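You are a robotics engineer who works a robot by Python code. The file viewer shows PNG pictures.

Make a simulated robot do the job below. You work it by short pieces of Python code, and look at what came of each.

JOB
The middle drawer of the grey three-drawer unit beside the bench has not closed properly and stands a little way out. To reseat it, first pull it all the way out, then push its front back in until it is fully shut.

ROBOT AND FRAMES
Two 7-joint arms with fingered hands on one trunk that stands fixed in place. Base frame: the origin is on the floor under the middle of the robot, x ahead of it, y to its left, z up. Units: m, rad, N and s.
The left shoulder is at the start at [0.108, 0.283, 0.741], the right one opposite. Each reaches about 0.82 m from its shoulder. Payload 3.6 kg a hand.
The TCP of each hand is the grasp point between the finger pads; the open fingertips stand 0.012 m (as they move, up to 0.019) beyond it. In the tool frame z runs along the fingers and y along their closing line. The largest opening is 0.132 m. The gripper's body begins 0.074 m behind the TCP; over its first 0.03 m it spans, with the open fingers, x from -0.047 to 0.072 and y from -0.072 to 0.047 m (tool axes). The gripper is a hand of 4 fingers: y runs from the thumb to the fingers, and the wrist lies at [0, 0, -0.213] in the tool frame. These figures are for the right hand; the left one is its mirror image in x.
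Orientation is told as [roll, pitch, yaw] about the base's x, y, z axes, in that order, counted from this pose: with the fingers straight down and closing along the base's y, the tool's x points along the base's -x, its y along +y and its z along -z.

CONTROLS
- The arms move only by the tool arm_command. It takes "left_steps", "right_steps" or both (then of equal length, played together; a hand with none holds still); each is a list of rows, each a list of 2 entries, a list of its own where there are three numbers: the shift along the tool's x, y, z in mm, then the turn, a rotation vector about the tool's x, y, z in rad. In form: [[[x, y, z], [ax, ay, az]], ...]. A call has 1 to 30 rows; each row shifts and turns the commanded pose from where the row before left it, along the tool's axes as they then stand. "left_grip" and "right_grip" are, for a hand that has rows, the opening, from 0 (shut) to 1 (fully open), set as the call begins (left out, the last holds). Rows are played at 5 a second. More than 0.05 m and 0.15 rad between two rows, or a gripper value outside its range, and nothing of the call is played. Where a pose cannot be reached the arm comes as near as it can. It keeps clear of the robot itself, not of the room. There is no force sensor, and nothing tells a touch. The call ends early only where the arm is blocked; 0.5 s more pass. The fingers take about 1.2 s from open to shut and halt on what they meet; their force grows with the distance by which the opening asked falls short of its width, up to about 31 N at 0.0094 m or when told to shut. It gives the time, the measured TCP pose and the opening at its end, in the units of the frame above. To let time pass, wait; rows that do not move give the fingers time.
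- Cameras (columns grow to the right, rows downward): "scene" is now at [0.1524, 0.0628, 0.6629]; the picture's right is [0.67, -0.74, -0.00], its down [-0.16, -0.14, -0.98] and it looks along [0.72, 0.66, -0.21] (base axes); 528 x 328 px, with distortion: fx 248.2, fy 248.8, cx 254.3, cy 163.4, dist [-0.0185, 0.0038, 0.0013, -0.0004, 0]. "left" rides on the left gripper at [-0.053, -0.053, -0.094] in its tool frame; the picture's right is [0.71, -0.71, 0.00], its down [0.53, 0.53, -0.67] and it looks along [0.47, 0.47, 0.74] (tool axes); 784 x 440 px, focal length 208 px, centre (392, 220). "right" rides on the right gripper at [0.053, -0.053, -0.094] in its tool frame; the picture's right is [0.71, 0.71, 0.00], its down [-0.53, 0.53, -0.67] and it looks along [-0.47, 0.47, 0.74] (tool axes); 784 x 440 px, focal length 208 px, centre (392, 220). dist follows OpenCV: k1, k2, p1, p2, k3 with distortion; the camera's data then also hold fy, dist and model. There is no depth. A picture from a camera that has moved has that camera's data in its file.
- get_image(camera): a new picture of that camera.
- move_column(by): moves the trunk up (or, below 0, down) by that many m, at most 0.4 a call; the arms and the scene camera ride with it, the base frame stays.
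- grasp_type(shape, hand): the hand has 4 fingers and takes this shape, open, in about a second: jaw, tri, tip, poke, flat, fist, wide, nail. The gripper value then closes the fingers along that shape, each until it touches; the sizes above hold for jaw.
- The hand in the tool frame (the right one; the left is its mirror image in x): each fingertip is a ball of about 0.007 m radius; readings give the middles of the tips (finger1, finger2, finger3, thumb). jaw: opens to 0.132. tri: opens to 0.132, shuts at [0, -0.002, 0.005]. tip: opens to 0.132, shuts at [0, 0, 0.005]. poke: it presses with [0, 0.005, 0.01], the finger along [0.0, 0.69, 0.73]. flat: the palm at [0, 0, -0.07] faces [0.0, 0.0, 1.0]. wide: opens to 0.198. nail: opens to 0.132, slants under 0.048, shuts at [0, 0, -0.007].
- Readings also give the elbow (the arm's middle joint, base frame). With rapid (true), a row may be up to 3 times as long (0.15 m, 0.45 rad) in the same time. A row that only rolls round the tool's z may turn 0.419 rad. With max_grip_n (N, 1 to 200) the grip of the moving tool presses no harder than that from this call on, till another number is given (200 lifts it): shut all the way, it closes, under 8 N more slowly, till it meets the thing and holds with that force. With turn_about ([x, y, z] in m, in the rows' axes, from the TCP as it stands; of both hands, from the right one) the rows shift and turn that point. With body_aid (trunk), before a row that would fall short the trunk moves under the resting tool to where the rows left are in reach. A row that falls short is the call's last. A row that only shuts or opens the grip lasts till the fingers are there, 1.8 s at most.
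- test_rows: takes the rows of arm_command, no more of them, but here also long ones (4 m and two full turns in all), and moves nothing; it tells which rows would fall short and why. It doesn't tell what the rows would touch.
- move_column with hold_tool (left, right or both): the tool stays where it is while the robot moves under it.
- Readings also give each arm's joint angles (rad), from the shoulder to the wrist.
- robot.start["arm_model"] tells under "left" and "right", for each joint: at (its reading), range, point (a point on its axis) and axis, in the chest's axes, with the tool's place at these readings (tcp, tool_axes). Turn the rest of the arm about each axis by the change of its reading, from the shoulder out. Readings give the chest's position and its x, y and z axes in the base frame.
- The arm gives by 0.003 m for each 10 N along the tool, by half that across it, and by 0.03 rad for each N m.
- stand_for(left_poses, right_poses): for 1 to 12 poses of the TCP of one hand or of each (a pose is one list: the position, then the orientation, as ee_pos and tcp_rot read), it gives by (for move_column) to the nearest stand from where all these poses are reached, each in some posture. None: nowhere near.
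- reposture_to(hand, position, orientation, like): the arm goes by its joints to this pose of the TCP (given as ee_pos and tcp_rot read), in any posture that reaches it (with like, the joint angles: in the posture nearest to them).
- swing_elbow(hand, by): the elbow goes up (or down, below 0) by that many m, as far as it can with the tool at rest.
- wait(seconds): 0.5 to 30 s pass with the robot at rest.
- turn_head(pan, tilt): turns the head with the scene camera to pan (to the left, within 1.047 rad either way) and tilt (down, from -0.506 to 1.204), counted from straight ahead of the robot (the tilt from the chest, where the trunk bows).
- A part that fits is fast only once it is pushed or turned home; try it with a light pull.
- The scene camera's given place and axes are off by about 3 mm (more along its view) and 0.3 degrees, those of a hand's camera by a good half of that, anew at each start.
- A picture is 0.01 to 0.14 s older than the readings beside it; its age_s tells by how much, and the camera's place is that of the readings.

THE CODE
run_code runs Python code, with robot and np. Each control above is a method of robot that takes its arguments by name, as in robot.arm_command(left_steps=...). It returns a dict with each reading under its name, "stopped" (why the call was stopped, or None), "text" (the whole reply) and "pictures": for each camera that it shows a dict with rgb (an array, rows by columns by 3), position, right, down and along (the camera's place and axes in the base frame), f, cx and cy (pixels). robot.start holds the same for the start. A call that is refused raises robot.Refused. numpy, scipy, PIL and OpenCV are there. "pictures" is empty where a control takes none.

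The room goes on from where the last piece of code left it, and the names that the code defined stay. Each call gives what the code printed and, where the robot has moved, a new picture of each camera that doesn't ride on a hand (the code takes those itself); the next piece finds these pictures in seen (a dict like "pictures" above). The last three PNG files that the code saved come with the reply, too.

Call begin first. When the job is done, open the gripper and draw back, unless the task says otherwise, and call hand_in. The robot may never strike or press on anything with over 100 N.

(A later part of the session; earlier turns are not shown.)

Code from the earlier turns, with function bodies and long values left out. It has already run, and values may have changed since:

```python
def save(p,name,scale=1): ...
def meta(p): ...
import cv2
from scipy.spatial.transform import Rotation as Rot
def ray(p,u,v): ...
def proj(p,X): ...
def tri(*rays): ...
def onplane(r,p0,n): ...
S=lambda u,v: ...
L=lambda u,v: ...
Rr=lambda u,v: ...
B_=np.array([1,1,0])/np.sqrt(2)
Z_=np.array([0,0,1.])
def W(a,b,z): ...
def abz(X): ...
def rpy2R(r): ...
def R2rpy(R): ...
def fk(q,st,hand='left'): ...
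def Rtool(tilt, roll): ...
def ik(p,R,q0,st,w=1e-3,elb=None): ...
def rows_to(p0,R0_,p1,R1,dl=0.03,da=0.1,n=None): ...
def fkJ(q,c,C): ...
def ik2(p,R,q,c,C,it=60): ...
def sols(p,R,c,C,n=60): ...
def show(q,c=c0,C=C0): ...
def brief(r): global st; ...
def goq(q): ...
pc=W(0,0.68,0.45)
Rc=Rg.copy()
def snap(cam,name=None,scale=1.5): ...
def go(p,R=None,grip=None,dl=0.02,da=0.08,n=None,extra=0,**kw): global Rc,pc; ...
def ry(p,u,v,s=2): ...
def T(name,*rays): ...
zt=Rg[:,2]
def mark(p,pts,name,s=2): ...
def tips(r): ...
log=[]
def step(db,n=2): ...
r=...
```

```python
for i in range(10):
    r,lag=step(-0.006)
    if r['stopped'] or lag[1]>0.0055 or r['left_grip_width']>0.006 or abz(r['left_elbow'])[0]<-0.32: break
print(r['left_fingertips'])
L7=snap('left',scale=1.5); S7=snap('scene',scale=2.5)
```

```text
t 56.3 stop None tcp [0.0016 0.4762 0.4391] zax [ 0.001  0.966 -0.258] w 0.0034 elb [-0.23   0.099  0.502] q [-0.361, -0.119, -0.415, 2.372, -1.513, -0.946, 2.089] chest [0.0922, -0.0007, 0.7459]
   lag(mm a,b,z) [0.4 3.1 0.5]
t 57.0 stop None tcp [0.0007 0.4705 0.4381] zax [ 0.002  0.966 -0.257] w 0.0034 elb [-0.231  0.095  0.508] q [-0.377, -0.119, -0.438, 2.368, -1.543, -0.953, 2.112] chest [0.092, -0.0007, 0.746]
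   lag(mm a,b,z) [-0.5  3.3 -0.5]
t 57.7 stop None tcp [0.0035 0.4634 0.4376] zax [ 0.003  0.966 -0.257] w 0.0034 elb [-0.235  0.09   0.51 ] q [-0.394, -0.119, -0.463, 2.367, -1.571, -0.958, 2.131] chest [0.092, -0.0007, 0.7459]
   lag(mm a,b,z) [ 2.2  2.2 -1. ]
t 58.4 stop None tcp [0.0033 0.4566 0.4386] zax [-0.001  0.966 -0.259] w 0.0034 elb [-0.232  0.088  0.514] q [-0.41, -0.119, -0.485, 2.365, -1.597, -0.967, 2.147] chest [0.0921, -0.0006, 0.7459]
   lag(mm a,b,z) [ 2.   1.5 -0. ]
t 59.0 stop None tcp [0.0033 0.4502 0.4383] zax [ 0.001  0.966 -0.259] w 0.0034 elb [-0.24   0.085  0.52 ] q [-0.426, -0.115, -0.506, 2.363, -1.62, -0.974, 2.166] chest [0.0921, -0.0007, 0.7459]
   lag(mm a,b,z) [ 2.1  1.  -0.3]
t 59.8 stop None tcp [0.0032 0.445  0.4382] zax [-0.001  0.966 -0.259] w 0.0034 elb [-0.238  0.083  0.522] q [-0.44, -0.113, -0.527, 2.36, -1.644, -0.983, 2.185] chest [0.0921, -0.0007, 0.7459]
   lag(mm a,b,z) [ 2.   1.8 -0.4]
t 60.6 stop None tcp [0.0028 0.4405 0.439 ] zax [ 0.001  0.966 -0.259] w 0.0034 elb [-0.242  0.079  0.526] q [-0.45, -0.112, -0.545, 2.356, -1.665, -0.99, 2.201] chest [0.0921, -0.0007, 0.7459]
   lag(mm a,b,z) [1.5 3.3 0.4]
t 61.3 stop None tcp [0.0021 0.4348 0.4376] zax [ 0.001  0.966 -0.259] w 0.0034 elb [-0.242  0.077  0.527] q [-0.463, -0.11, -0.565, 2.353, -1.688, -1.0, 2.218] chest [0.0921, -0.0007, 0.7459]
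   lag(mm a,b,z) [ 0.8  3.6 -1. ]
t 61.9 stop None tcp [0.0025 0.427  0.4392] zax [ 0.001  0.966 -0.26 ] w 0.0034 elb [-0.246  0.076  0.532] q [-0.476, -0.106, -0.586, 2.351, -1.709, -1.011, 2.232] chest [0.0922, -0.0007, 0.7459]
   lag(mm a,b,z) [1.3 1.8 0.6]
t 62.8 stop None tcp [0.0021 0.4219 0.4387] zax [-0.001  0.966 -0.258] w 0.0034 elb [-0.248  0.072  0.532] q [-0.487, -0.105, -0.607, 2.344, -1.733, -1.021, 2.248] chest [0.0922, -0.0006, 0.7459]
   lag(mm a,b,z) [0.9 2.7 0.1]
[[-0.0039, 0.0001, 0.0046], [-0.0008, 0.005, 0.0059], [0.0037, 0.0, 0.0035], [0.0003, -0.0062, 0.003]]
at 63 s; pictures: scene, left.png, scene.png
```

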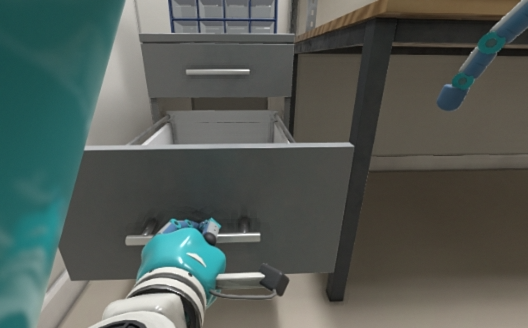

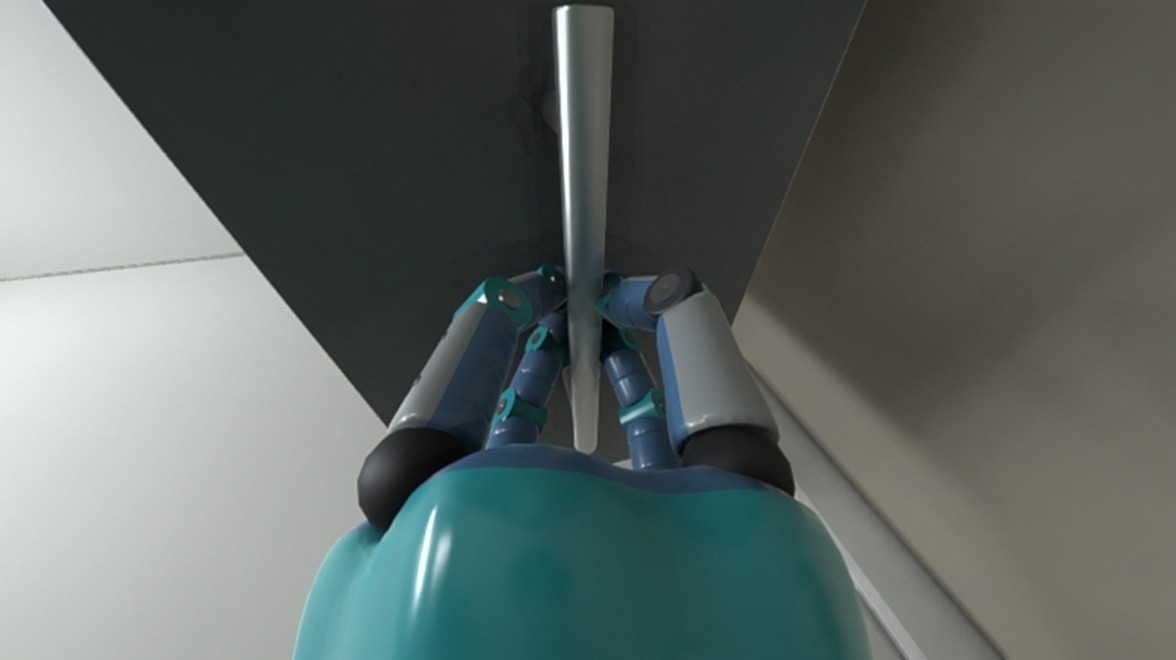

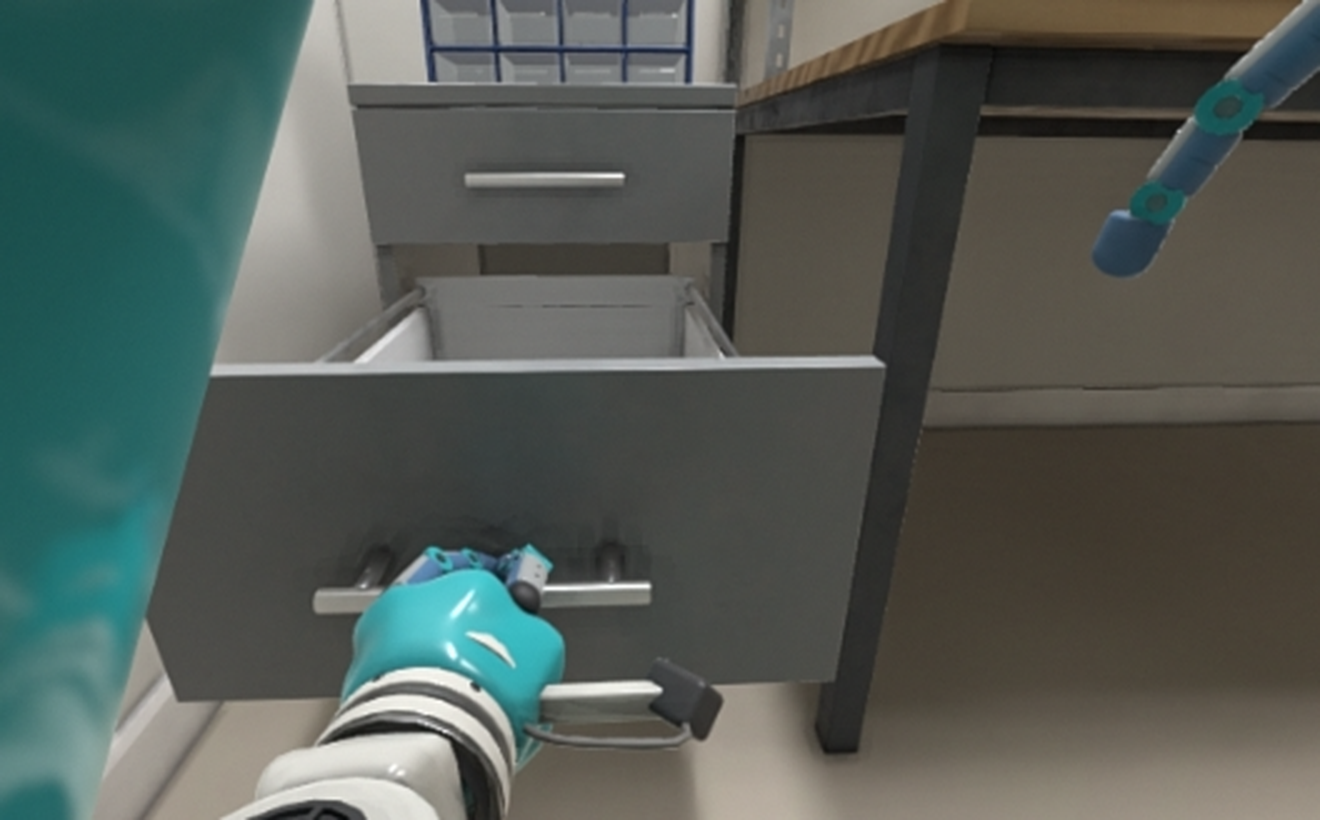

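```python
print(robot.test_rows(left_steps=rows_to(pc,Rc,pc-0.12*B_,Rc,dl=0.01))['text'])
for i in range(10):
    r,lag=step(-0.005)
    if r['stopped'] or lag[1]>0.0055 or r['left_grip_width']>0.006 or abz(r['left_elbow'])[0]<-0.32: break
print(r['left_fingertips'])
L8=snap('left',scale=1.5); S8=snap('scene',scale=2.5)
```

```text
left hand would fall short: row 10, 11, 12 (row 10: the arm would meet the robot's body; short by 0.01 m and 0.0 rad; no clear posture reaches the last pose from here; it does with the tool turned by [0.192, -0.332, -0.349] rad about the base axes; with body_aid the robot looks for a place from which the rows are in reach)
left fingertips at the last pose, as now bent (base frame): [[0.22, 0.211, 0.445], [0.216, 0.216, 0.445], [0.215, 0.214, 0.439], [0.219, 0.208, 0.438]]
t 63.4 stop None tcp [0.0037 0.4159 0.4386] zax [ 0.002  0.966 -0.257] w 0.0034 elb [-0.248  0.072  0.538] q [-0.496, -0.099, -0.621, 2.339, -1.751, -1.03, 2.264] chest [0.0921, -0.0007, 0.7459]
   lag(mm a,b,z) [ 2.5  1.8 -0. ]
t 64.1 stop None tcp [0.0034 0.4158 0.4402] zax [-0.002  0.967 -0.255] w 0.0033 elb [-0.248  0.072  0.538] q [-0.497, -0.099, -0.625, 2.335, -1.759, -1.035, 2.271] chest [0.0924, -0.0005, 0.7459]
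   lag(mm a,b,z) [2.2 6.6 1.6]
[[-0.0039, 0.0001, 0.0046], [-0.0008, 0.005, 0.0059], [0.0037, 0.0, 0.0035], [0.0003, -0.0062, 0.003]]
at 64 s; pictures: scene, left.png, scene.png
```

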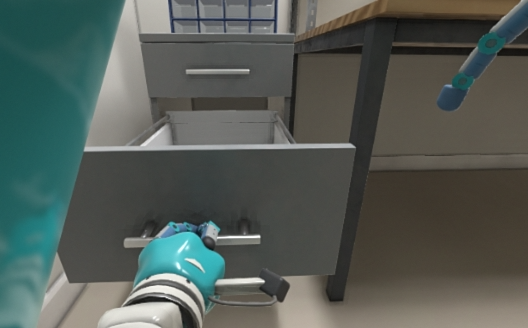

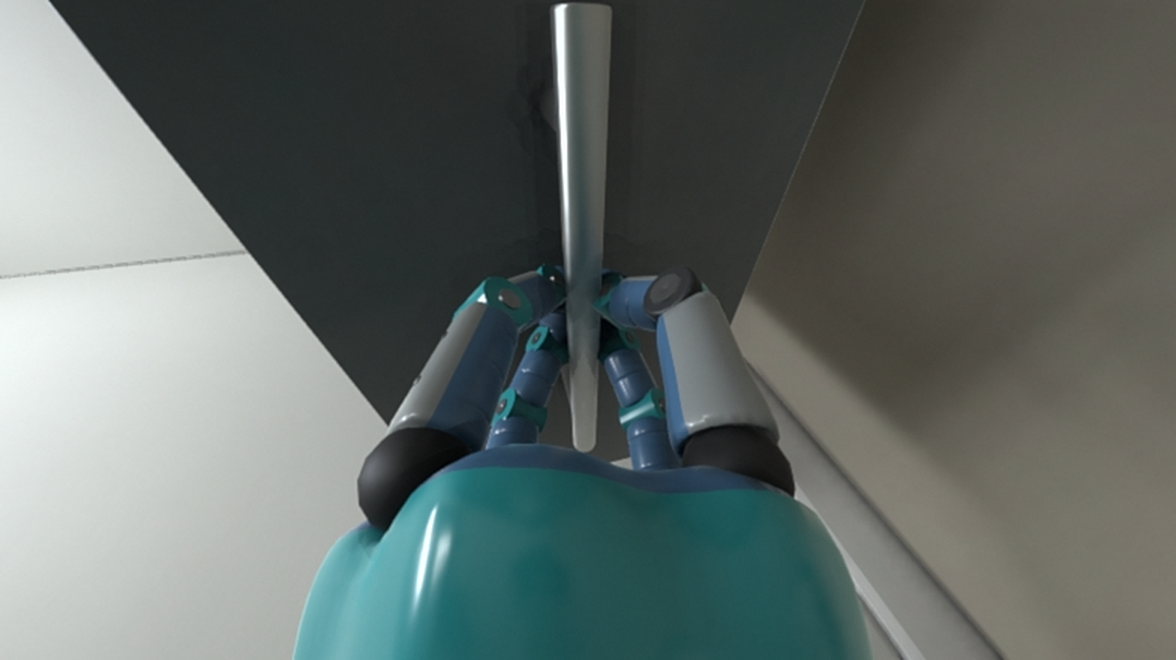

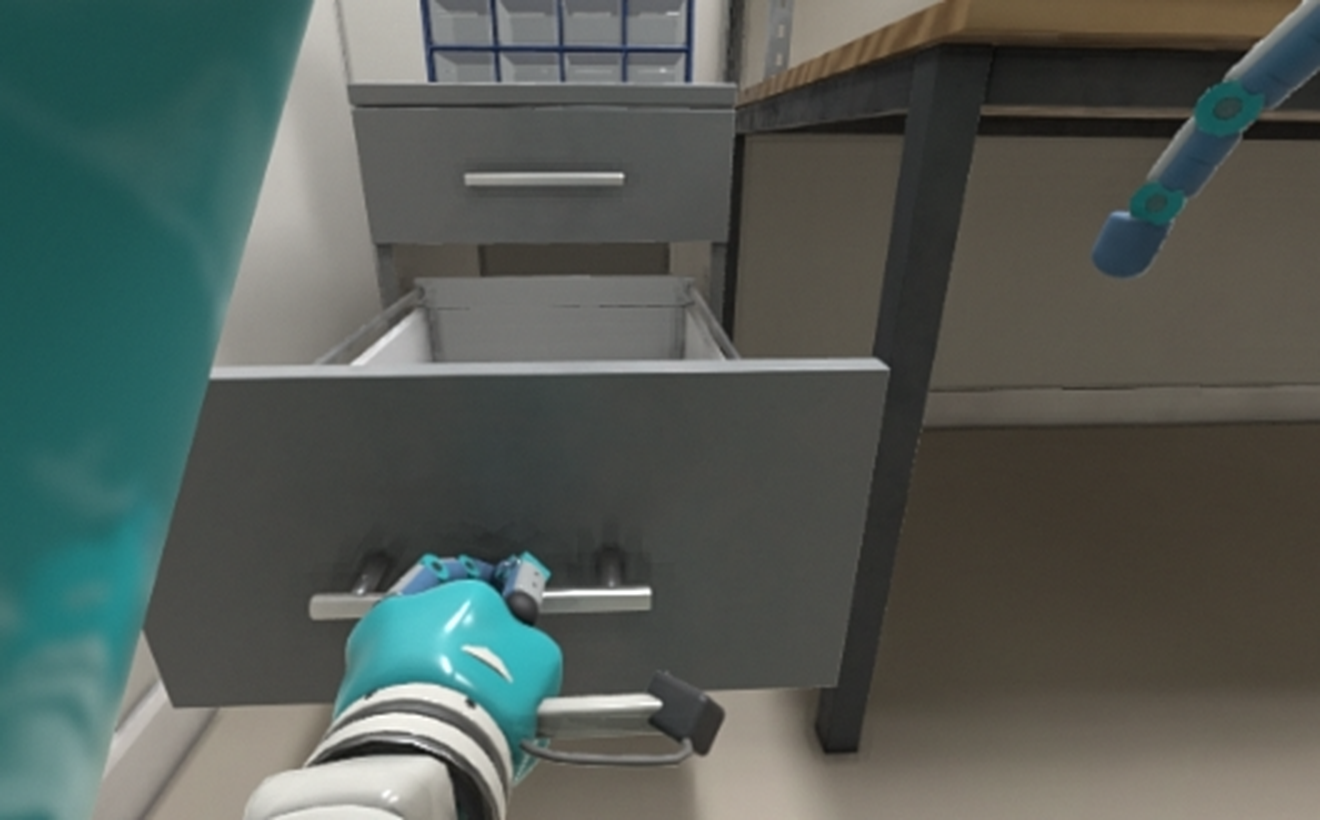

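```python
r,lag=step(-0.004)
r=robot.wait(seconds=0.8); brief(r)
print(r['left_fingertips'])
S9=snap('scene','s9.png',scale=2.5)
def pcorr(a,b,box):
    x0,y0,x1,y1=box
    ga=cv2.cvtColor(a['rgb'].astype(np.uint8),cv2.COLOR_RGB2GRAY)[y0:y1,x0:x1].astype(np.float32)
    gb=cv2.cvtColor(b['rgb'].astype(np.uint8),cv2.COLOR_RGB2GRAY)[y0:y1,x0:x1].astype(np.float32)
    return cv2.phaseCorrelate(ga,gb,cv2.createHanningWindow(ga.shape[::-1],cv2.CV_32F))
print('front corner',pcorr(S8,S9,(325,125,385,175)),'prev',pcorr(S7,S8,(325,125,385,175)))
print('cabinet',pcorr(S8,S9,(135,10,300,90)),'bench',pcorr(S8,S9,(340,0,440,80)))
bstop=abz(r['left_ee_pos'])[1]
r=go(W(0.002,bstop-0.001,abz(pc)[2]),n=3)
```

```text
t 64.7 stop None tcp [0.0028 0.4137 0.4386] zax [-0.003  0.967 -0.253] w 0.0032 elb [-0.25   0.072  0.536] q [-0.499, -0.099, -0.628, 2.334, -1.766, -1.038, 2.278] chest [0.0923, 0.0001, 0.7465]
   lag(mm a,b,z) [ 1.5  8.6 -0. ]
t 65.5 stop None tcp [0.0028 0.4137 0.4386] zax [-0.003  0.967 -0.253] w 0.0032 elb [-0.25   0.072  0.536] q [-0.499, -0.099, -0.628, 2.334, -1.766, -1.038, 2.278] chest [0.0923, 0.0001, 0.7465]
[[-0.0039, 0.0001, 0.0046], [-0.0008, 0.005, 0.0059], [0.0037, 0.0, 0.0035], [0.0003, -0.0062, 0.003]]
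front corner ((0.07070596363711346, -0.06708806199324258), 1.0048392772674561) prev ((1.0054823370682122, 0.8234054838926674), 0.8372132210731507)
cabinet ((-0.058856684970336914, -0.2526094298238064), 0.9072966313362122) bench ((0.19578992174164966, -0.15351055724399743), 0.9313644926548004)
t 66.5 stop None tcp [0.0026 0.4161 0.4394] zax [-0.001  0.967 -0.256] w 0.0032 elb [-0.249  0.072  0.535] q [-0.496, -0.101, -0.623, 2.337, -1.754, -1.033, 2.265] chest [0.092, 0.0002, 0.7467]
   lag(mm a,b,z) [0.6 3.4 0.8]
at 67 s; pictures: scene, s9.png
```

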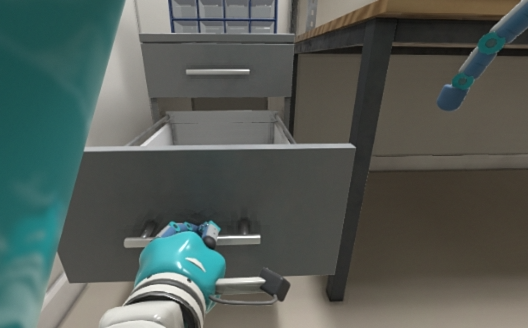

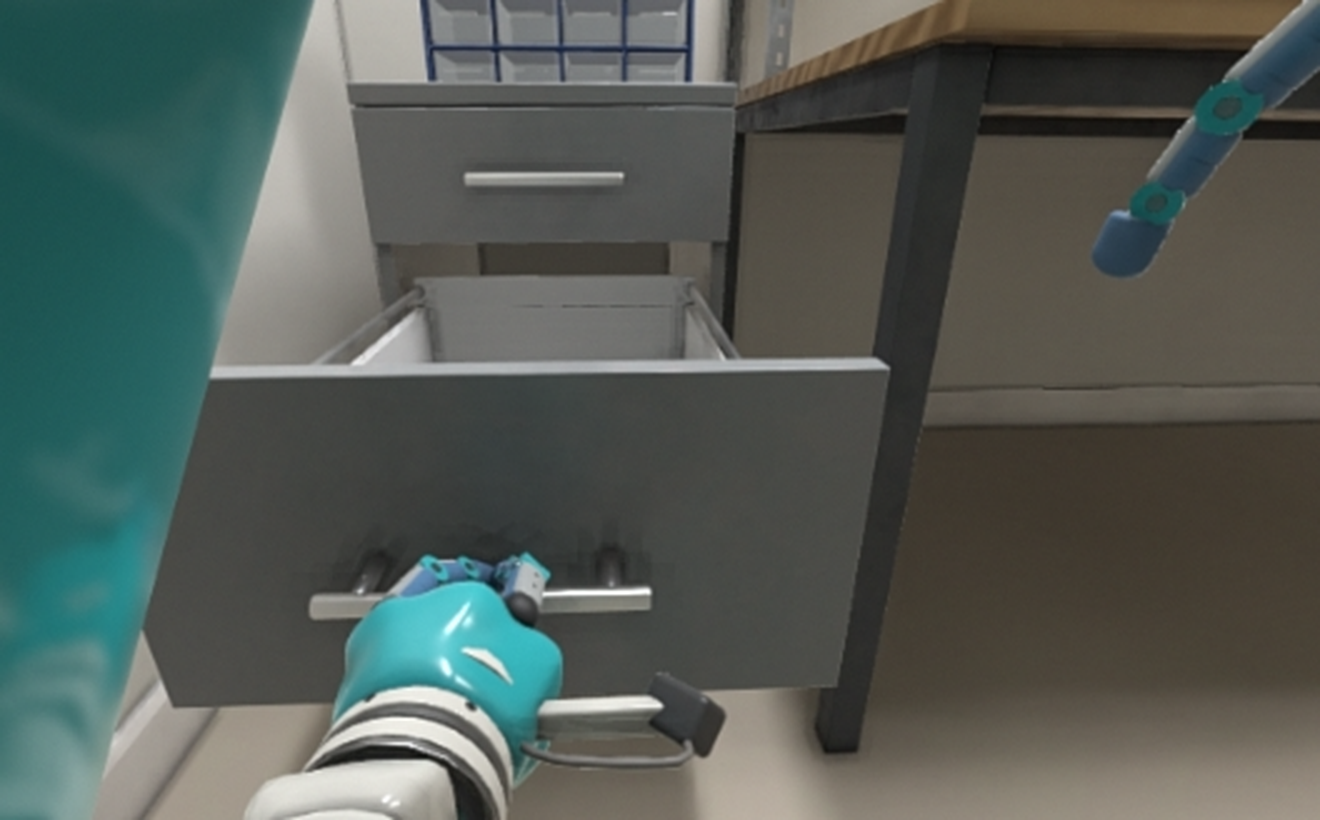

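```python
Rp=snap('right',scale=1.5)
p1=pc-0.035*zt
p2=W(0.002,abz(p1)[1],0.497)
p3=W(0.002,0.91,0.497)
rows=rows_to(pc,Rc,p1,Rc,dl=0.02)+rows_to(p1,Rc,p2,Rc,dl=0.02)+rows_to(p2,Rc,p3,Rc,dl=0.025)
print(abz(p1),len(rows),robot.test_rows(left_steps=rows)['text'])
```

```text
[0.002  0.3789 0.4477] 27 left hand would fall short: row 2, 3, 4, 5 (row 2: the arm would meet the robot's body; short by 0.017 m and 0.0 rad; another posture of the arm reaches the last pose; with body_aid the robot looks for a place from which the rows are in reach)
left fingertips at the last pose, as now bent (base frame): [[0.651, 0.643, 0.502], [0.647, 0.648, 0.503], [0.646, 0.646, 0.497], [0.65, 0.64, 0.496]]
at 67 s; pictures: scene, right.png
```

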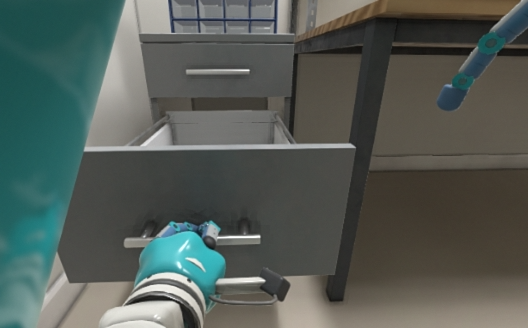

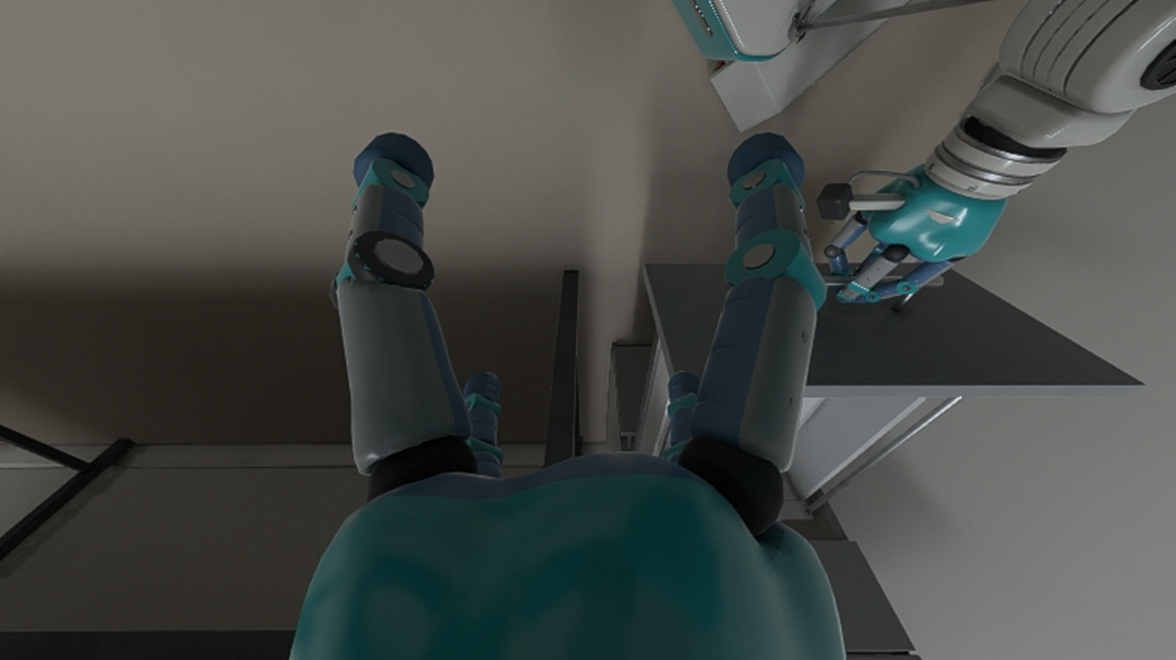

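```python
def test(path):
    rows=[];p,R=pc,Rc
    for pp,RR in path:
        rows+=rows_to(p,R,pp,RR,dl=0.05 if np.linalg.norm(pp-p)>0.2 else 0.015,da=0.1);p,R=pp,RR
    return len(rows),robot.test_rows(left_steps=rows)['text'].split('\n')[0][:230]
z0=abz(pc)[2]
pb=W(0.002,0.378,z0+0.002)
print('back',test([(pb,Rc)]))
print('below',test([(pb,Rc),(W(0.002,0.378,0.37),Rc),(W(0.002,0.91,0.37),Rc)]))
for yaw in [0,-10,-20,-30]:
  for a in [0,-0.03]:
    for tilt in [15,5]:
        Ry=Rot.from_rotvec([0,0,np.radians(yaw)]).as_matrix()@Rtool(np.radians(tilt),np.radians(-45))
        print(yaw,a,tilt,test([(pb,Rc),(W(a,0.38,z0),Ry),(W(a,0.385,0.497),Ry),(W(a,0.91,0.497),Ry)]))
```

```text
back (3, 'every row is in reach')
below (19, 'every row is in reach')
0 0 15 (19, "left hand would fall short: row 5, 6, 7, 8 (row 5: the arm would meet the robot's body; short by 0.009 m and 0.0 rad; another posture of the arm reaches the last pose; with body_aid the robot looks for a place from which the rows ")
0 0 5 (20, "left hand would fall short: row 9 (row 9: the arm would meet the robot's body; short by 0.014 m and 0.0 rad; another posture of the arm reaches the last pose; with body_aid the robot looks for a place from which the rows are in re")
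0 -0.03 15 (21, "left hand would fall short: row 7, 8, 9, 10, 11, 12, 13, 14, 15, 16, 17, 18, 19, 20, 21 (row 7: the arm would meet the robot's body; short by 0.007 m and 0.0 rad; another posture of the arm reaches the last pose; with body_aid the")
0 -0.03 5 (21, "left hand would fall short: row 10, 11, 12, 13, 14, 15, 16, 17, 18, 19, 20, 21 (row 10: the arm would meet the robot's body; short by 0.015 m and 0.0 rad; another posture of the arm reaches the last pose; with body_aid the robot l")
-10 0 15 (20, "left hand would fall short: row 6, 7, 8, 9, 10, 11, 12, 13, 14, 15, 16, 17, 18, 19, 20 (row 6: the arm would meet the robot's body; short by 0.006 m and 0.0 rad; another posture of the arm reaches the last pose; with body_aid the ")
-10 0 5 (21, "left hand would fall short: row 10, 11, 12, 13, 14, 15, 16, 17, 18, 19, 20, 21 (row 10: the arm would meet the robot's body; short by 0.015 m and 0.0 rad; another posture of the arm reaches the last pose; with body_aid the robot l")
-10 -0.03 15 (21, "left hand would fall short: row 8, 9, 10, 11, 12, 13, 14, 15, 16, 17, 18, 19, 20, 21 (row 8: the arm would meet the robot's body; short by 0.015 m and 0.0 rad; another posture of the arm reaches the last pose; with body_aid the ro")
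-10 -0.03 5 (21, "left hand would fall short: row 10, 11, 12, 13, 14, 15, 16, 17, 18, 19, 20, 21 (row 10: the arm would meet the robot's body; short by 0.012 m and 0.0 rad; another posture of the arm reaches the last pose; with body_aid the robot l")
-20 0 15 (22, "left hand would fall short: row 9, 10, 11, 12, 13, 14, 15, 16, 17, 18, 19, 20, 21, 22 (row 9: the arm would meet the robot's body; short by 0.014 m and 0.0 rad; another posture of the arm reaches the last pose; with body_aid the r")
-20 0 5 (22, "left hand would fall short: row 11, 12, 13, 14, 15, 16, 17, 18, 19, 20, 21, 22 (row 11: the arm would meet the robot's body; short by 0.013 m and 0.0 rad; another posture of the arm reaches the last pose; with body_aid the robot l")
-20 -0.03 15 (22, "left hand would fall short: row 9, 10, 11, 12, 13, 14, 15, 16, 17, 18, 19, 20, 21, 22 (row 9: the arm would meet the robot's body; short by 0.004 m and 0.0 rad; another posture of the arm reaches the last pose; with body_aid the r")
-20 -0.03 5 (22, "left hand would fall short: row 12, 13, 14, 15, 16, 17, 18, 19, 20, 21, 22 (row 12: the arm would meet the robot's body; short by 0.023 m and 0.0 rad; another posture of the arm reaches the last pose; with body_aid the robot looks")
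-30 0 15 (24, 'left hand would fall short: row 11, 12, 13, 14, 15, 16, 17, 18, 19, 20, 21, 22, 23, 24 (row 11: joint 4 at its end (1 is at the shoulder); short by 0.006 m and 0.0 rad; another posture of the arm reaches the last pose; with body_a')
-30 0 5 (24, 'left hand would fall short: row 14, 15, 16, 17, 18, 19, 20, 21, 22, 23, 24 (row 14: joint 4, 7 at its end (1 is at the shoulder); short by 0.035 m and 0.0 rad; another posture of the arm reaches the last pose; with body_aid the ro')
-30 -0.03 15 (24, 'left hand would fall short: row 11, 12, 13, 14, 15, 16, 17, 18, 19, 20, 21, 22, 23, 24 (row 11: joint 4 at its end (1 is at the shoulder); short by 0.006 m and 0.0 rad; another posture of the arm reaches the last pose; with body_a')
-30 -0.03 5 (24, 'left hand would fall short: row 14, 15, 16, 17, 18, 19, 21, 22, 23, 24 (row 14: joint 4, 7 at its end (1 is at the shoulder); short by 0.036 m and 0.0 rad; another posture of the arm reaches the last pose; with body_aid the robot ')
at 67 s; pictures: scene
```

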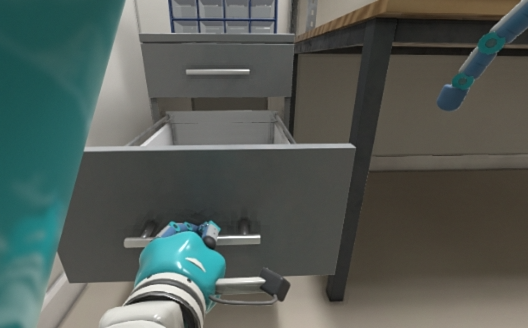

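```python
pb=W(0.002,0.366,z0)
print(test([(pb,Rc),(W(0.002,0.366,0.378),Rc),(W(0.002,0.91,0.378),Rc)]))
r=go(W(0.002,0.415,z0),grip=0.55,n=2,extra=6)
La=snap('left','la.png',scale=1.2)
r=go(pb,dl=0.01)
Lb=snap('left','lb.png',scale=1.2)
Sb=snap('scene',scale=2.5)
print('front corner',pcorr(S8,Sb,(325,125,385,175)))
```

```text
(20, 'every row is in reach')
t 68.2 stop None tcp [0.0057 0.4156 0.4417] zax [-0.002  0.966 -0.258] w 0.0727 elb [-0.248  0.073  0.536] q [-0.499, -0.103, -0.628, 2.346, -1.751, -1.03, 2.257] chest [0.0915, -0.0003, 0.7468]
   lag(mm a,b,z) [3.7 0.6 3.1]
t 69.6 stop None tcp [0.0044 0.3659 0.4417] zax [ 0.002  0.966 -0.257] w 0.0727 elb [-0.262  0.058  0.556] q [-0.576, -0.073, -0.784, 2.286, -1.911, -1.138, 2.381] chest [0.0915, -0.0003, 0.7468]
   lag(mm a,b,z) [ 2.4 -0.1  3.1]
front corner ((-0.05843689022174203, 0.4448595302074416), 0.9848690973917643)
at 70 s; pictures: scene, la.png, lb.png, scene.png
```

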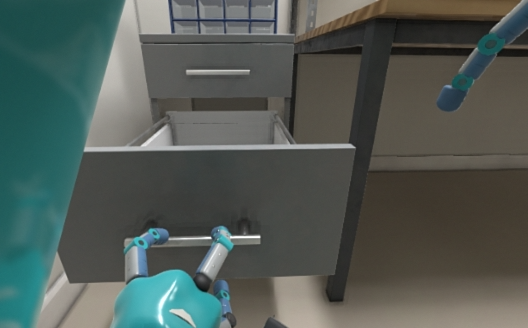

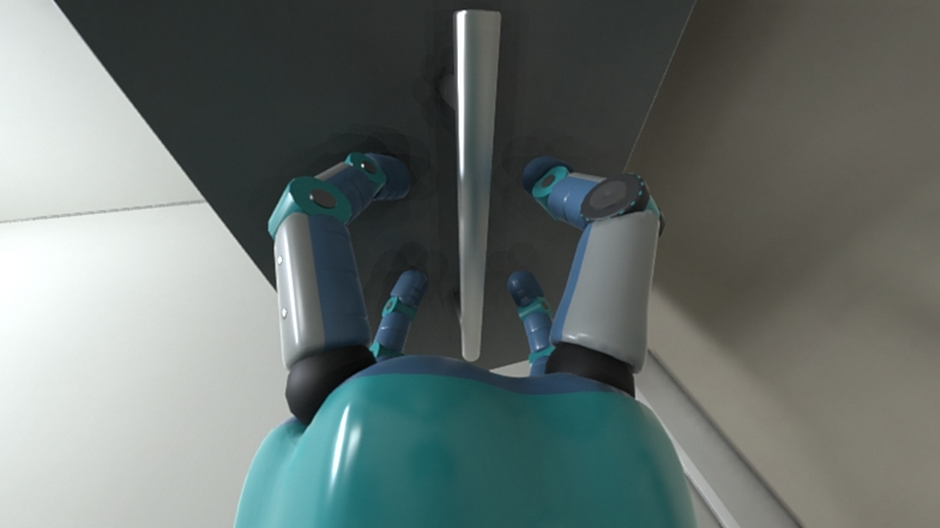

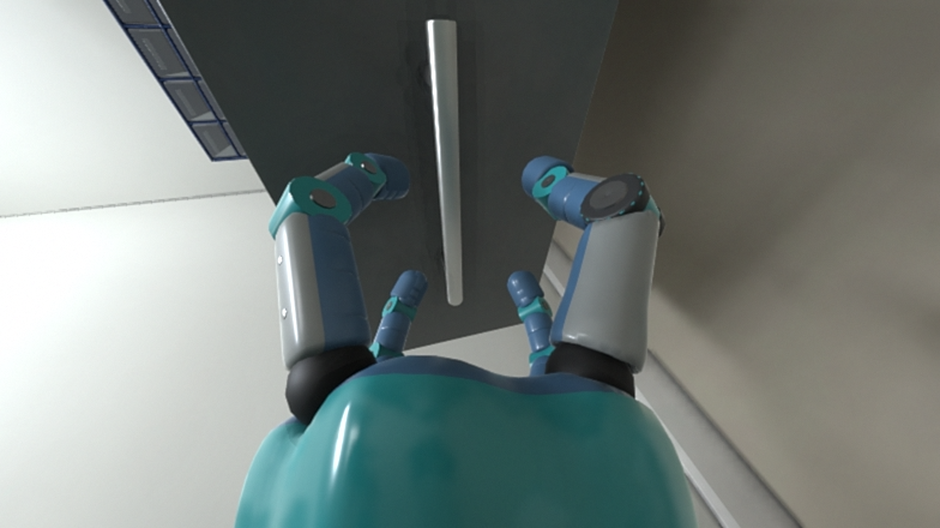

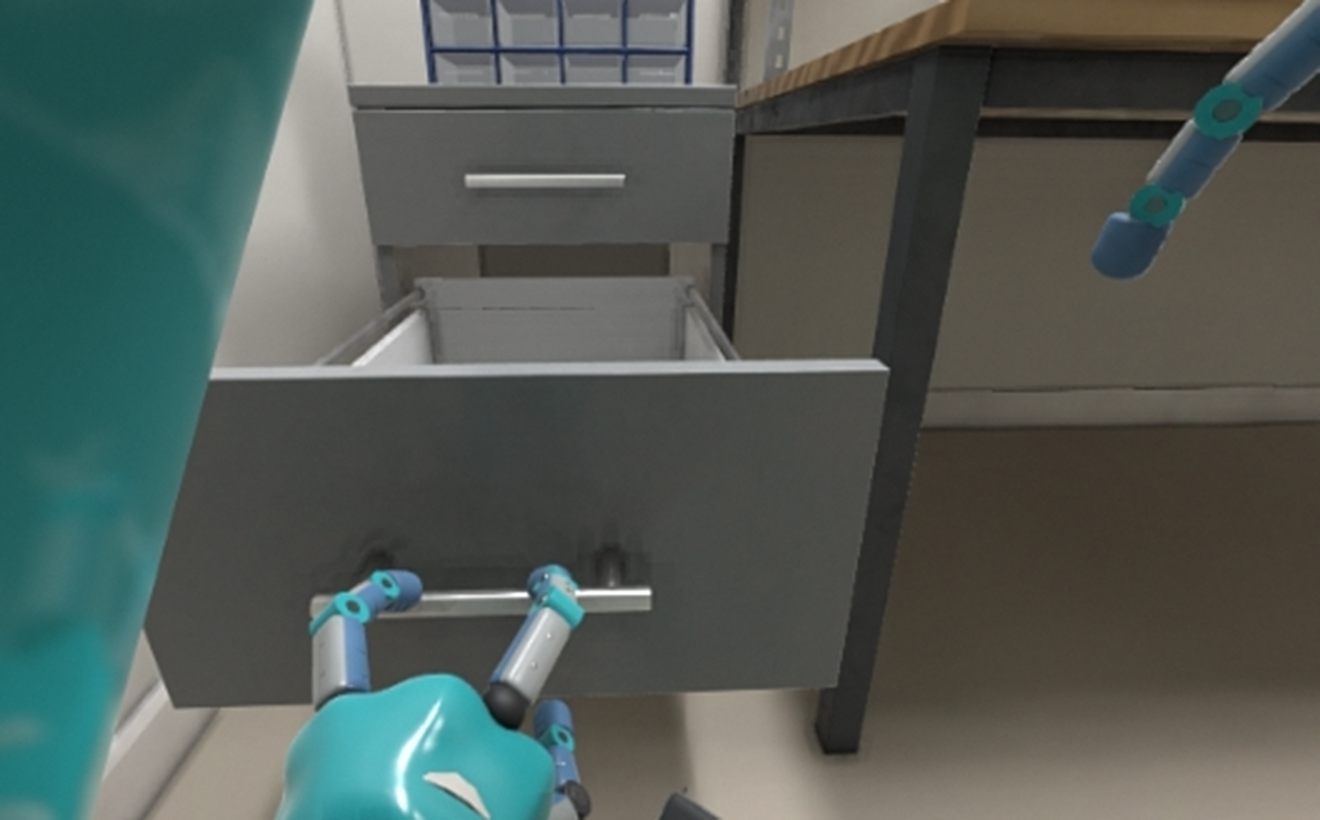

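```python
r=go(pc,grip=0.0,n=1,extra=4)
r=go(W(0.001,0.366,0.378),dl=0.015)
if not r['stopped']:
    r=go(W(0.001,0.42,0.378),dl=0.012)
print(r['left_fingertips'])
Lc=snap('left',scale=1.5); Rp=snap('right',scale=1.5)
```

```text
t 73.0 stop None tcp [0.0045 0.366  0.4417] zax [ 0.001  0.966 -0.258] w 0.0003 elb [-0.262  0.058  0.556] q [-0.576, -0.073, -0.784, 2.286, -1.911, -1.136, 2.381] chest [0.0918, 0.0, 0.7463]
   lag(mm a,b,z) [ 2.5 -0.   3.1]
t 75.0 stop None tcp [0.0038 0.3668 0.3804] zax [ 0.     0.966 -0.258] w 0.0003 elb [-0.258  0.082  0.534] q [-0.483, -0.063, -0.688, 2.087, -1.883, -1.171, 2.532] chest [0.0919, 0.0, 0.7463]
   lag(mm a,b,z) [2.8 0.8 2.4]
t 76.5 stop None tcp [0.004  0.4202 0.3841] zax [ 0.     0.966 -0.258] w 0.0003 elb [-0.248  0.093  0.518] q [-0.415, -0.068, -0.545, 2.15, -1.745, -1.059, 2.428] chest [0.0917, 0.0, 0.7467]
   lag(mm a,b,z) [3.  0.2 6.1]
[[-0.0057, -0.0001, 0.0051], [0.0003, 0.0036, 0.0056], [0.0049, -0.0004, 0.0056], [0.0, -0.0037, 0.0053]]
at 76 s; pictures: scene, left.png, right.png
```

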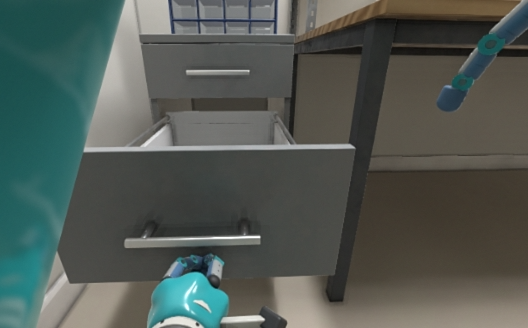

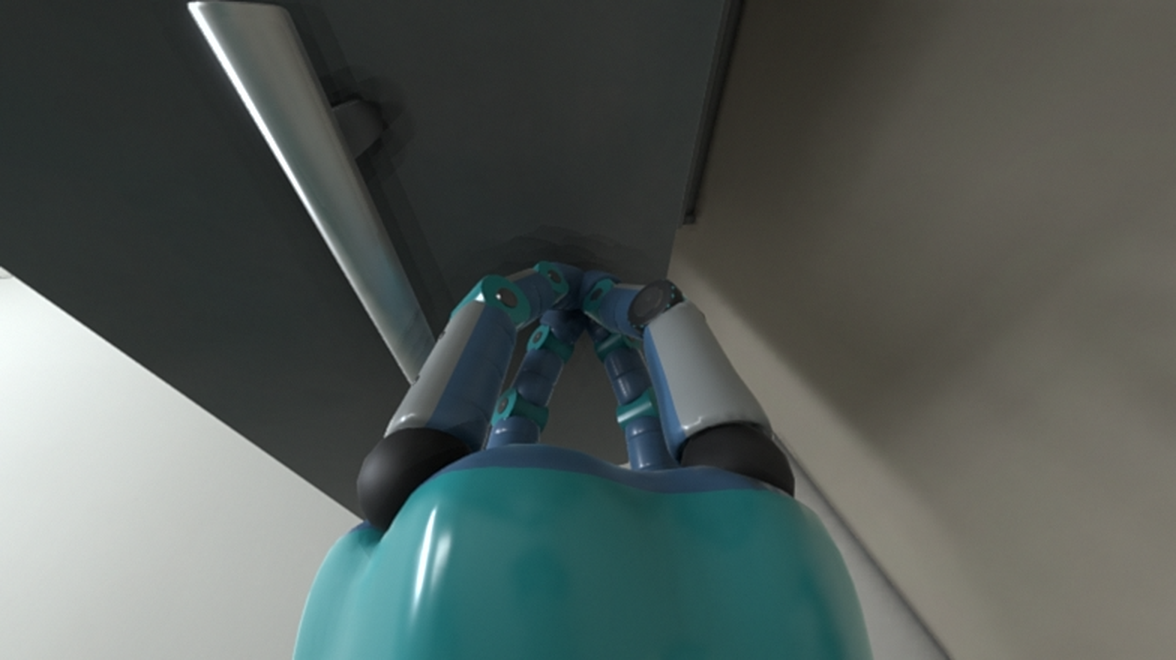

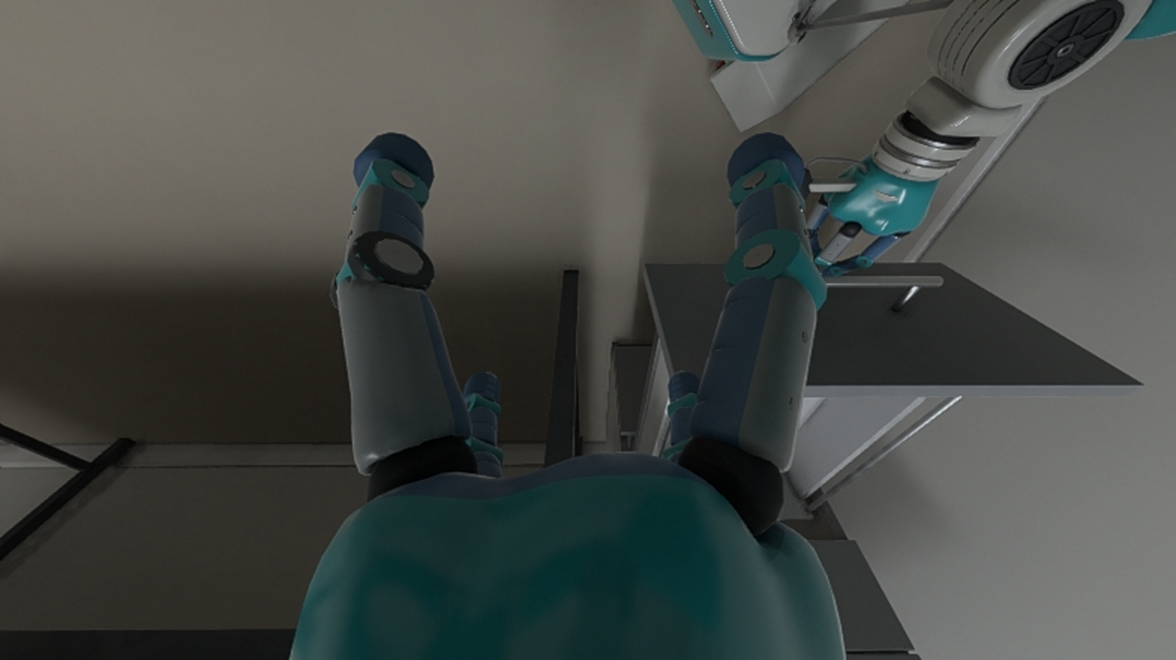

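```python
r=go(pc+0.03*B_-0.003*Z_,n=8)
Ld=snap('left','ld.png',scale=1.2)
for i in range(6):
    r,lag=step(0.03,n=4)
    if r['stopped'] or lag[1]<-0.007 or abs(lag[2])>0.012 or abz(r['left_elbow'])[0]<-0.32: break
print(r['left_fingertips'])
Le=snap('left','le.png',scale=1.2)
```

```text
t 78.4 stop None tcp [0.004  0.4499 0.3793] zax [ 0.001  0.966 -0.257] w 0.0003 elb [-0.243  0.104  0.508] q [-0.358, -0.063, -0.457, 2.155, -1.66, -1.014, 2.377] chest [0.0917, -0.0001, 0.7467]
   lag(mm a,b,z) [ 3.  -0.1  4.3]
t 79.6 stop None tcp [0.0043 0.4796 0.3788] zax [ 0.002  0.966 -0.259] w 0.0003 elb [-0.238  0.119  0.492] q [-0.298, -0.056, -0.372, 2.164, -1.562, -0.976, 2.311] chest [0.0917, -0.0001, 0.7467]
   lag(mm a,b,z) [ 3.3 -0.4  3.8]
t 80.8 stop None tcp [0.0027 0.5093 0.3793] zax [-0.     0.966 -0.26 ] w 0.0003 elb [-0.232  0.139  0.482] q [-0.234, -0.044, -0.284, 2.162, -1.461, -0.942, 2.244] chest [0.0918, 0.0, 0.7467]
   lag(mm a,b,z) [ 1.7 -0.7  4.3]
t 81.9 stop None tcp [0.0031 0.5387 0.3792] zax [-0.     0.966 -0.26 ] w 0.0003 elb [-0.221  0.156  0.469] q [-0.168, -0.024, -0.206, 2.155, -1.361, -0.922, 2.18] chest [0.0918, 0.0, 0.7467]
   lag(mm a,b,z) [ 2.1 -1.3  4.2]
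t 83.1 stop None tcp [0.0037 0.5685 0.3796] zax [-0.001  0.966 -0.258] w 0.0003 elb [-0.219  0.18   0.46 ] q [-0.099, 0.003, -0.131, 2.133, -1.267, -0.908, 2.124] chest [0.0918, 0.0, 0.7467]
   lag(mm a,b,z) [ 2.7 -1.5  4.6]
t 84.2 stop None tcp [0.0026 0.5977 0.3808] zax [ 0.     0.966 -0.26 ] w 0.0003 elb [-0.216  0.199  0.451] q [-0.031, 0.04, -0.059, 2.107, -1.171, -0.899, 2.072] chest [0.0918, 0.0, 0.7467]
   lag(mm a,b,z) [ 1.6 -2.3  5.8]
t 85.4 stop None tcp [0.0035 0.6276 0.381 ] zax [ 0.003  0.966 -0.259] w 0.0003 elb [-0.212  0.225  0.444] q [0.033, 0.079, 0.002, 2.068, -1.089, -0.89, 2.033] chest [0.0919, 0.0, 0.7466]
   lag(mm a,b,z) [ 2.5 -2.4  6. ]
[[-0.0057, -0.0001, 0.0051], [0.0003, 0.0036, 0.0056], [0.0049, -0.0004, 0.0056], [0.0, -0.0037, 0.0053]]
at 85 s; pictures: scene, ld.png, le.png
```

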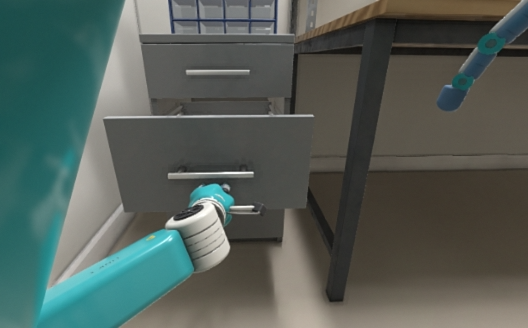

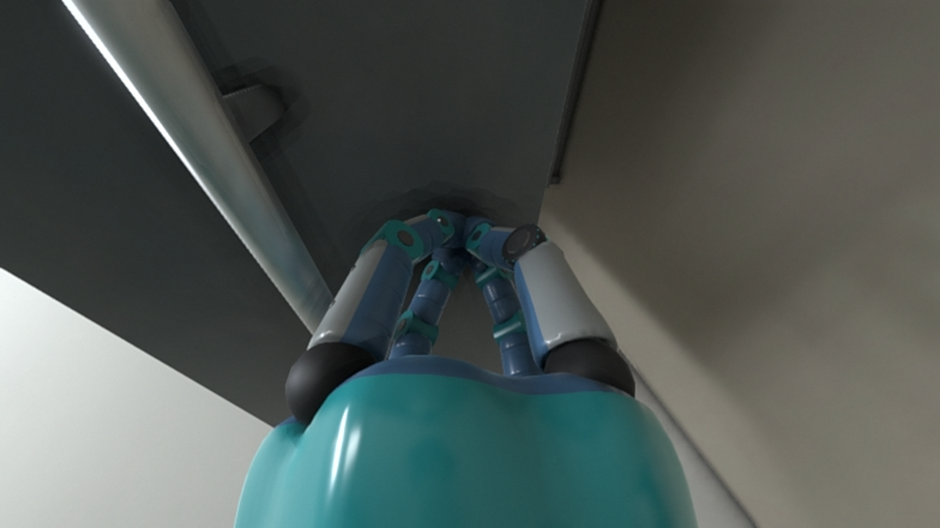

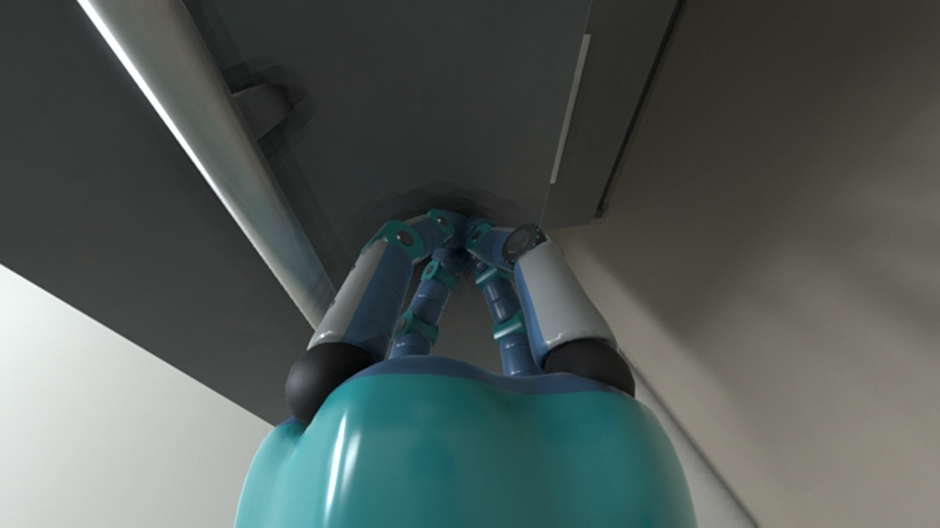

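```python
ok=True
for i in range(8):
    r,lag=step(0.02,n=3)
    if r['stopped'] or lag[1]<-0.008 or abs(lag[2])>0.012: ok=False;break
if ok:
  for i in range(7):
    r,lag=step(0.01,n=2)
    if r['stopped'] or lag[1]<-0.008 or abs(lag[2])>0.012: ok=False;break
print(r['left_fingertips'])
Lf=snap('left',scale=1.5); Sf=snap('scene',scale=2.5)
```

```text
t 86.4 stop None tcp [0.0035 0.647  0.3805] zax [ 0.001  0.966 -0.258] w 0.0003 elb [-0.208  0.246  0.439] q [0.077, 0.12, 0.03, 2.035, -1.04, -0.897, 2.025] chest [0.0918, 0.0, 0.7467]
   lag(mm a,b,z) [ 2.5 -3.   5.5]
t 87.3 stop None tcp [0.0045 0.6688 0.3817] zax [ 0.002  0.967 -0.257] w 0.0003 elb [-0.205  0.263  0.44 ] q [0.12, 0.152, 0.066, 1.997, -0.991, -0.887, 2.011] chest [0.0918, -0.0001, 0.7468]
   lag(mm a,b,z) [ 3.5 -1.2  6.7]
t 88.2 stop None tcp [0.004  0.6882 0.381 ] zax [ 0.002  0.966 -0.258] w 0.0003 elb [-0.199  0.278  0.437] q [0.162, 0.182, 0.099, 1.955, -0.948, -0.876, 1.997] chest [0.0918, -0.0001, 0.7468]
   lag(mm a,b,z) [ 3.  -1.8  6. ]
t 89.2 stop None tcp [0.0035 0.7077 0.3808] zax [ 0.     0.967 -0.256] w 0.0003 elb [-0.198  0.295  0.437] q [0.199, 0.209, 0.127, 1.913, -0.911, -0.862, 1.99] chest [0.0919, 0.0, 0.7468]
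   lag(mm a,b,z) [ 2.5 -2.3  5.8]
t 90.2 stop None tcp [0.0028 0.728  0.3819] zax [ 0.     0.966 -0.258] w 0.0003 elb [-0.197  0.31   0.436] q [0.239, 0.253, 0.145, 1.864, -0.871, -0.859, 1.988] chest [0.0918, 0.0, 0.7468]
   lag(mm a,b,z) [ 1.8 -2.   6.9]
t 91.2 stop None tcp [0.0028 0.7467 0.3808] zax [ 0.001  0.966 -0.257] w 0.0003 elb [-0.193  0.327  0.438] q [0.278, 0.281, 0.169, 1.813, -0.843, -0.84, 1.984] chest [0.0918, -0.0001, 0.7468]
   lag(mm a,b,z) [ 1.8 -3.3  5.8]
t 92.2 stop None tcp [0.0036 0.7677 0.3806] zax [ 0.001  0.966 -0.257] w 0.0003 elb [-0.188  0.346  0.441] q [0.316, 0.309, 0.19, 1.758, -0.815, -0.82, 1.981] chest [0.0919, -0.0001, 0.7468]
   lag(mm a,b,z) [ 2.6 -2.3  5.6]
t 93.1 stop None tcp [0.0032 0.7876 0.3804] zax [ 0.001  0.966 -0.257] w 0.0003 elb [-0.183  0.357  0.442] q [0.36, 0.34, 0.211, 1.693, -0.791, -0.794, 1.981] chest [0.0919, -0.0001, 0.7468]
   lag(mm a,b,z) [ 2.2 -2.4  5.4]
t 94.0 stop None tcp [0.003  0.7973 0.3799] zax [ 0.001  0.966 -0.257] w 0.0003 elb [-0.182  0.372  0.445] q [0.377, 0.365, 0.206, 1.658, -0.782, -0.792, 1.997] chest [0.0906, 0.0002, 0.747]
   lag(mm a,b,z) [ 2.  -2.7  4.9]
t 94.7 stop None tcp [0.0039 0.8059 0.3811] zax [ 0.001  0.966 -0.257] w 0.0003 elb [-0.18   0.377  0.446] q [0.396, 0.38, 0.215, 1.627, -0.771, -0.778, 1.998] chest [0.0907, 0.0002, 0.747]
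   lag(mm a,b,z) [ 2.9 -4.1  6.1]
t 95.4 stop None tcp [0.003  0.8164 0.3794] zax [ 0.003  0.967 -0.256] w 0.0003 elb [-0.177  0.383  0.447] q [0.417, 0.393, 0.223, 1.59, -0.763, -0.763, 2.0] chest [0.0906, 0.0002, 0.747]
   lag(mm a,b,z) [ 2.  -3.6  4.4]
t 96.2 stop None tcp [0.0033 0.8258 0.381 ] zax [ 0.     0.966 -0.258] w 0.0003 elb [-0.174  0.39   0.45 ] q [0.44, 0.407, 0.23, 1.555, -0.754, -0.752, 1.998] chest [0.0907, 0.0003, 0.747]
   lag(mm a,b,z) [ 2.3 -4.2  6. ]
t 97.0 stop None tcp [0.0042 0.8374 0.3799] zax [ 0.001  0.966 -0.257] w 0.0003 elb [-0.171  0.4    0.454] q [0.464, 0.421, 0.239, 1.511, -0.75, -0.73, 2.004] chest [0.0907, 0.0002, 0.747]
   lag(mm a,b,z) [ 3.2 -2.6  4.9]
t 97.8 stop None tcp [0.0034 0.8474 0.3794] zax [ 0.001  0.966 -0.259] w 0.0003 elb [-0.167  0.408  0.452] q [0.485, 0.435, 0.244, 1.478, -0.742, -0.716, 2.004] chest [0.0908, 0.0003, 0.747]
   lag(mm a,b,z) [ 2.4 -2.6  4.4]
t 98.5 stop None tcp [0.0033 0.8574 0.38  ] zax [-0.002  0.966 -0.259] w 0.0003 elb [-0.162  0.414  0.458] q [0.51, 0.447, 0.251, 1.436, -0.74, -0.7, 2.007] chest [0.0908, 0.0003, 0.747]
   lag(mm a,b,z) [ 2.3 -2.6  5. ]
[[-0.0057, -0.0001, 0.0051], [0.0003, 0.0036, 0.0056], [0.0049, -0.0004, 0.0056], [-0.0001, -0.0032, 0.0048]]
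at 98 s; pictures: scene, left.png, scene.png
```

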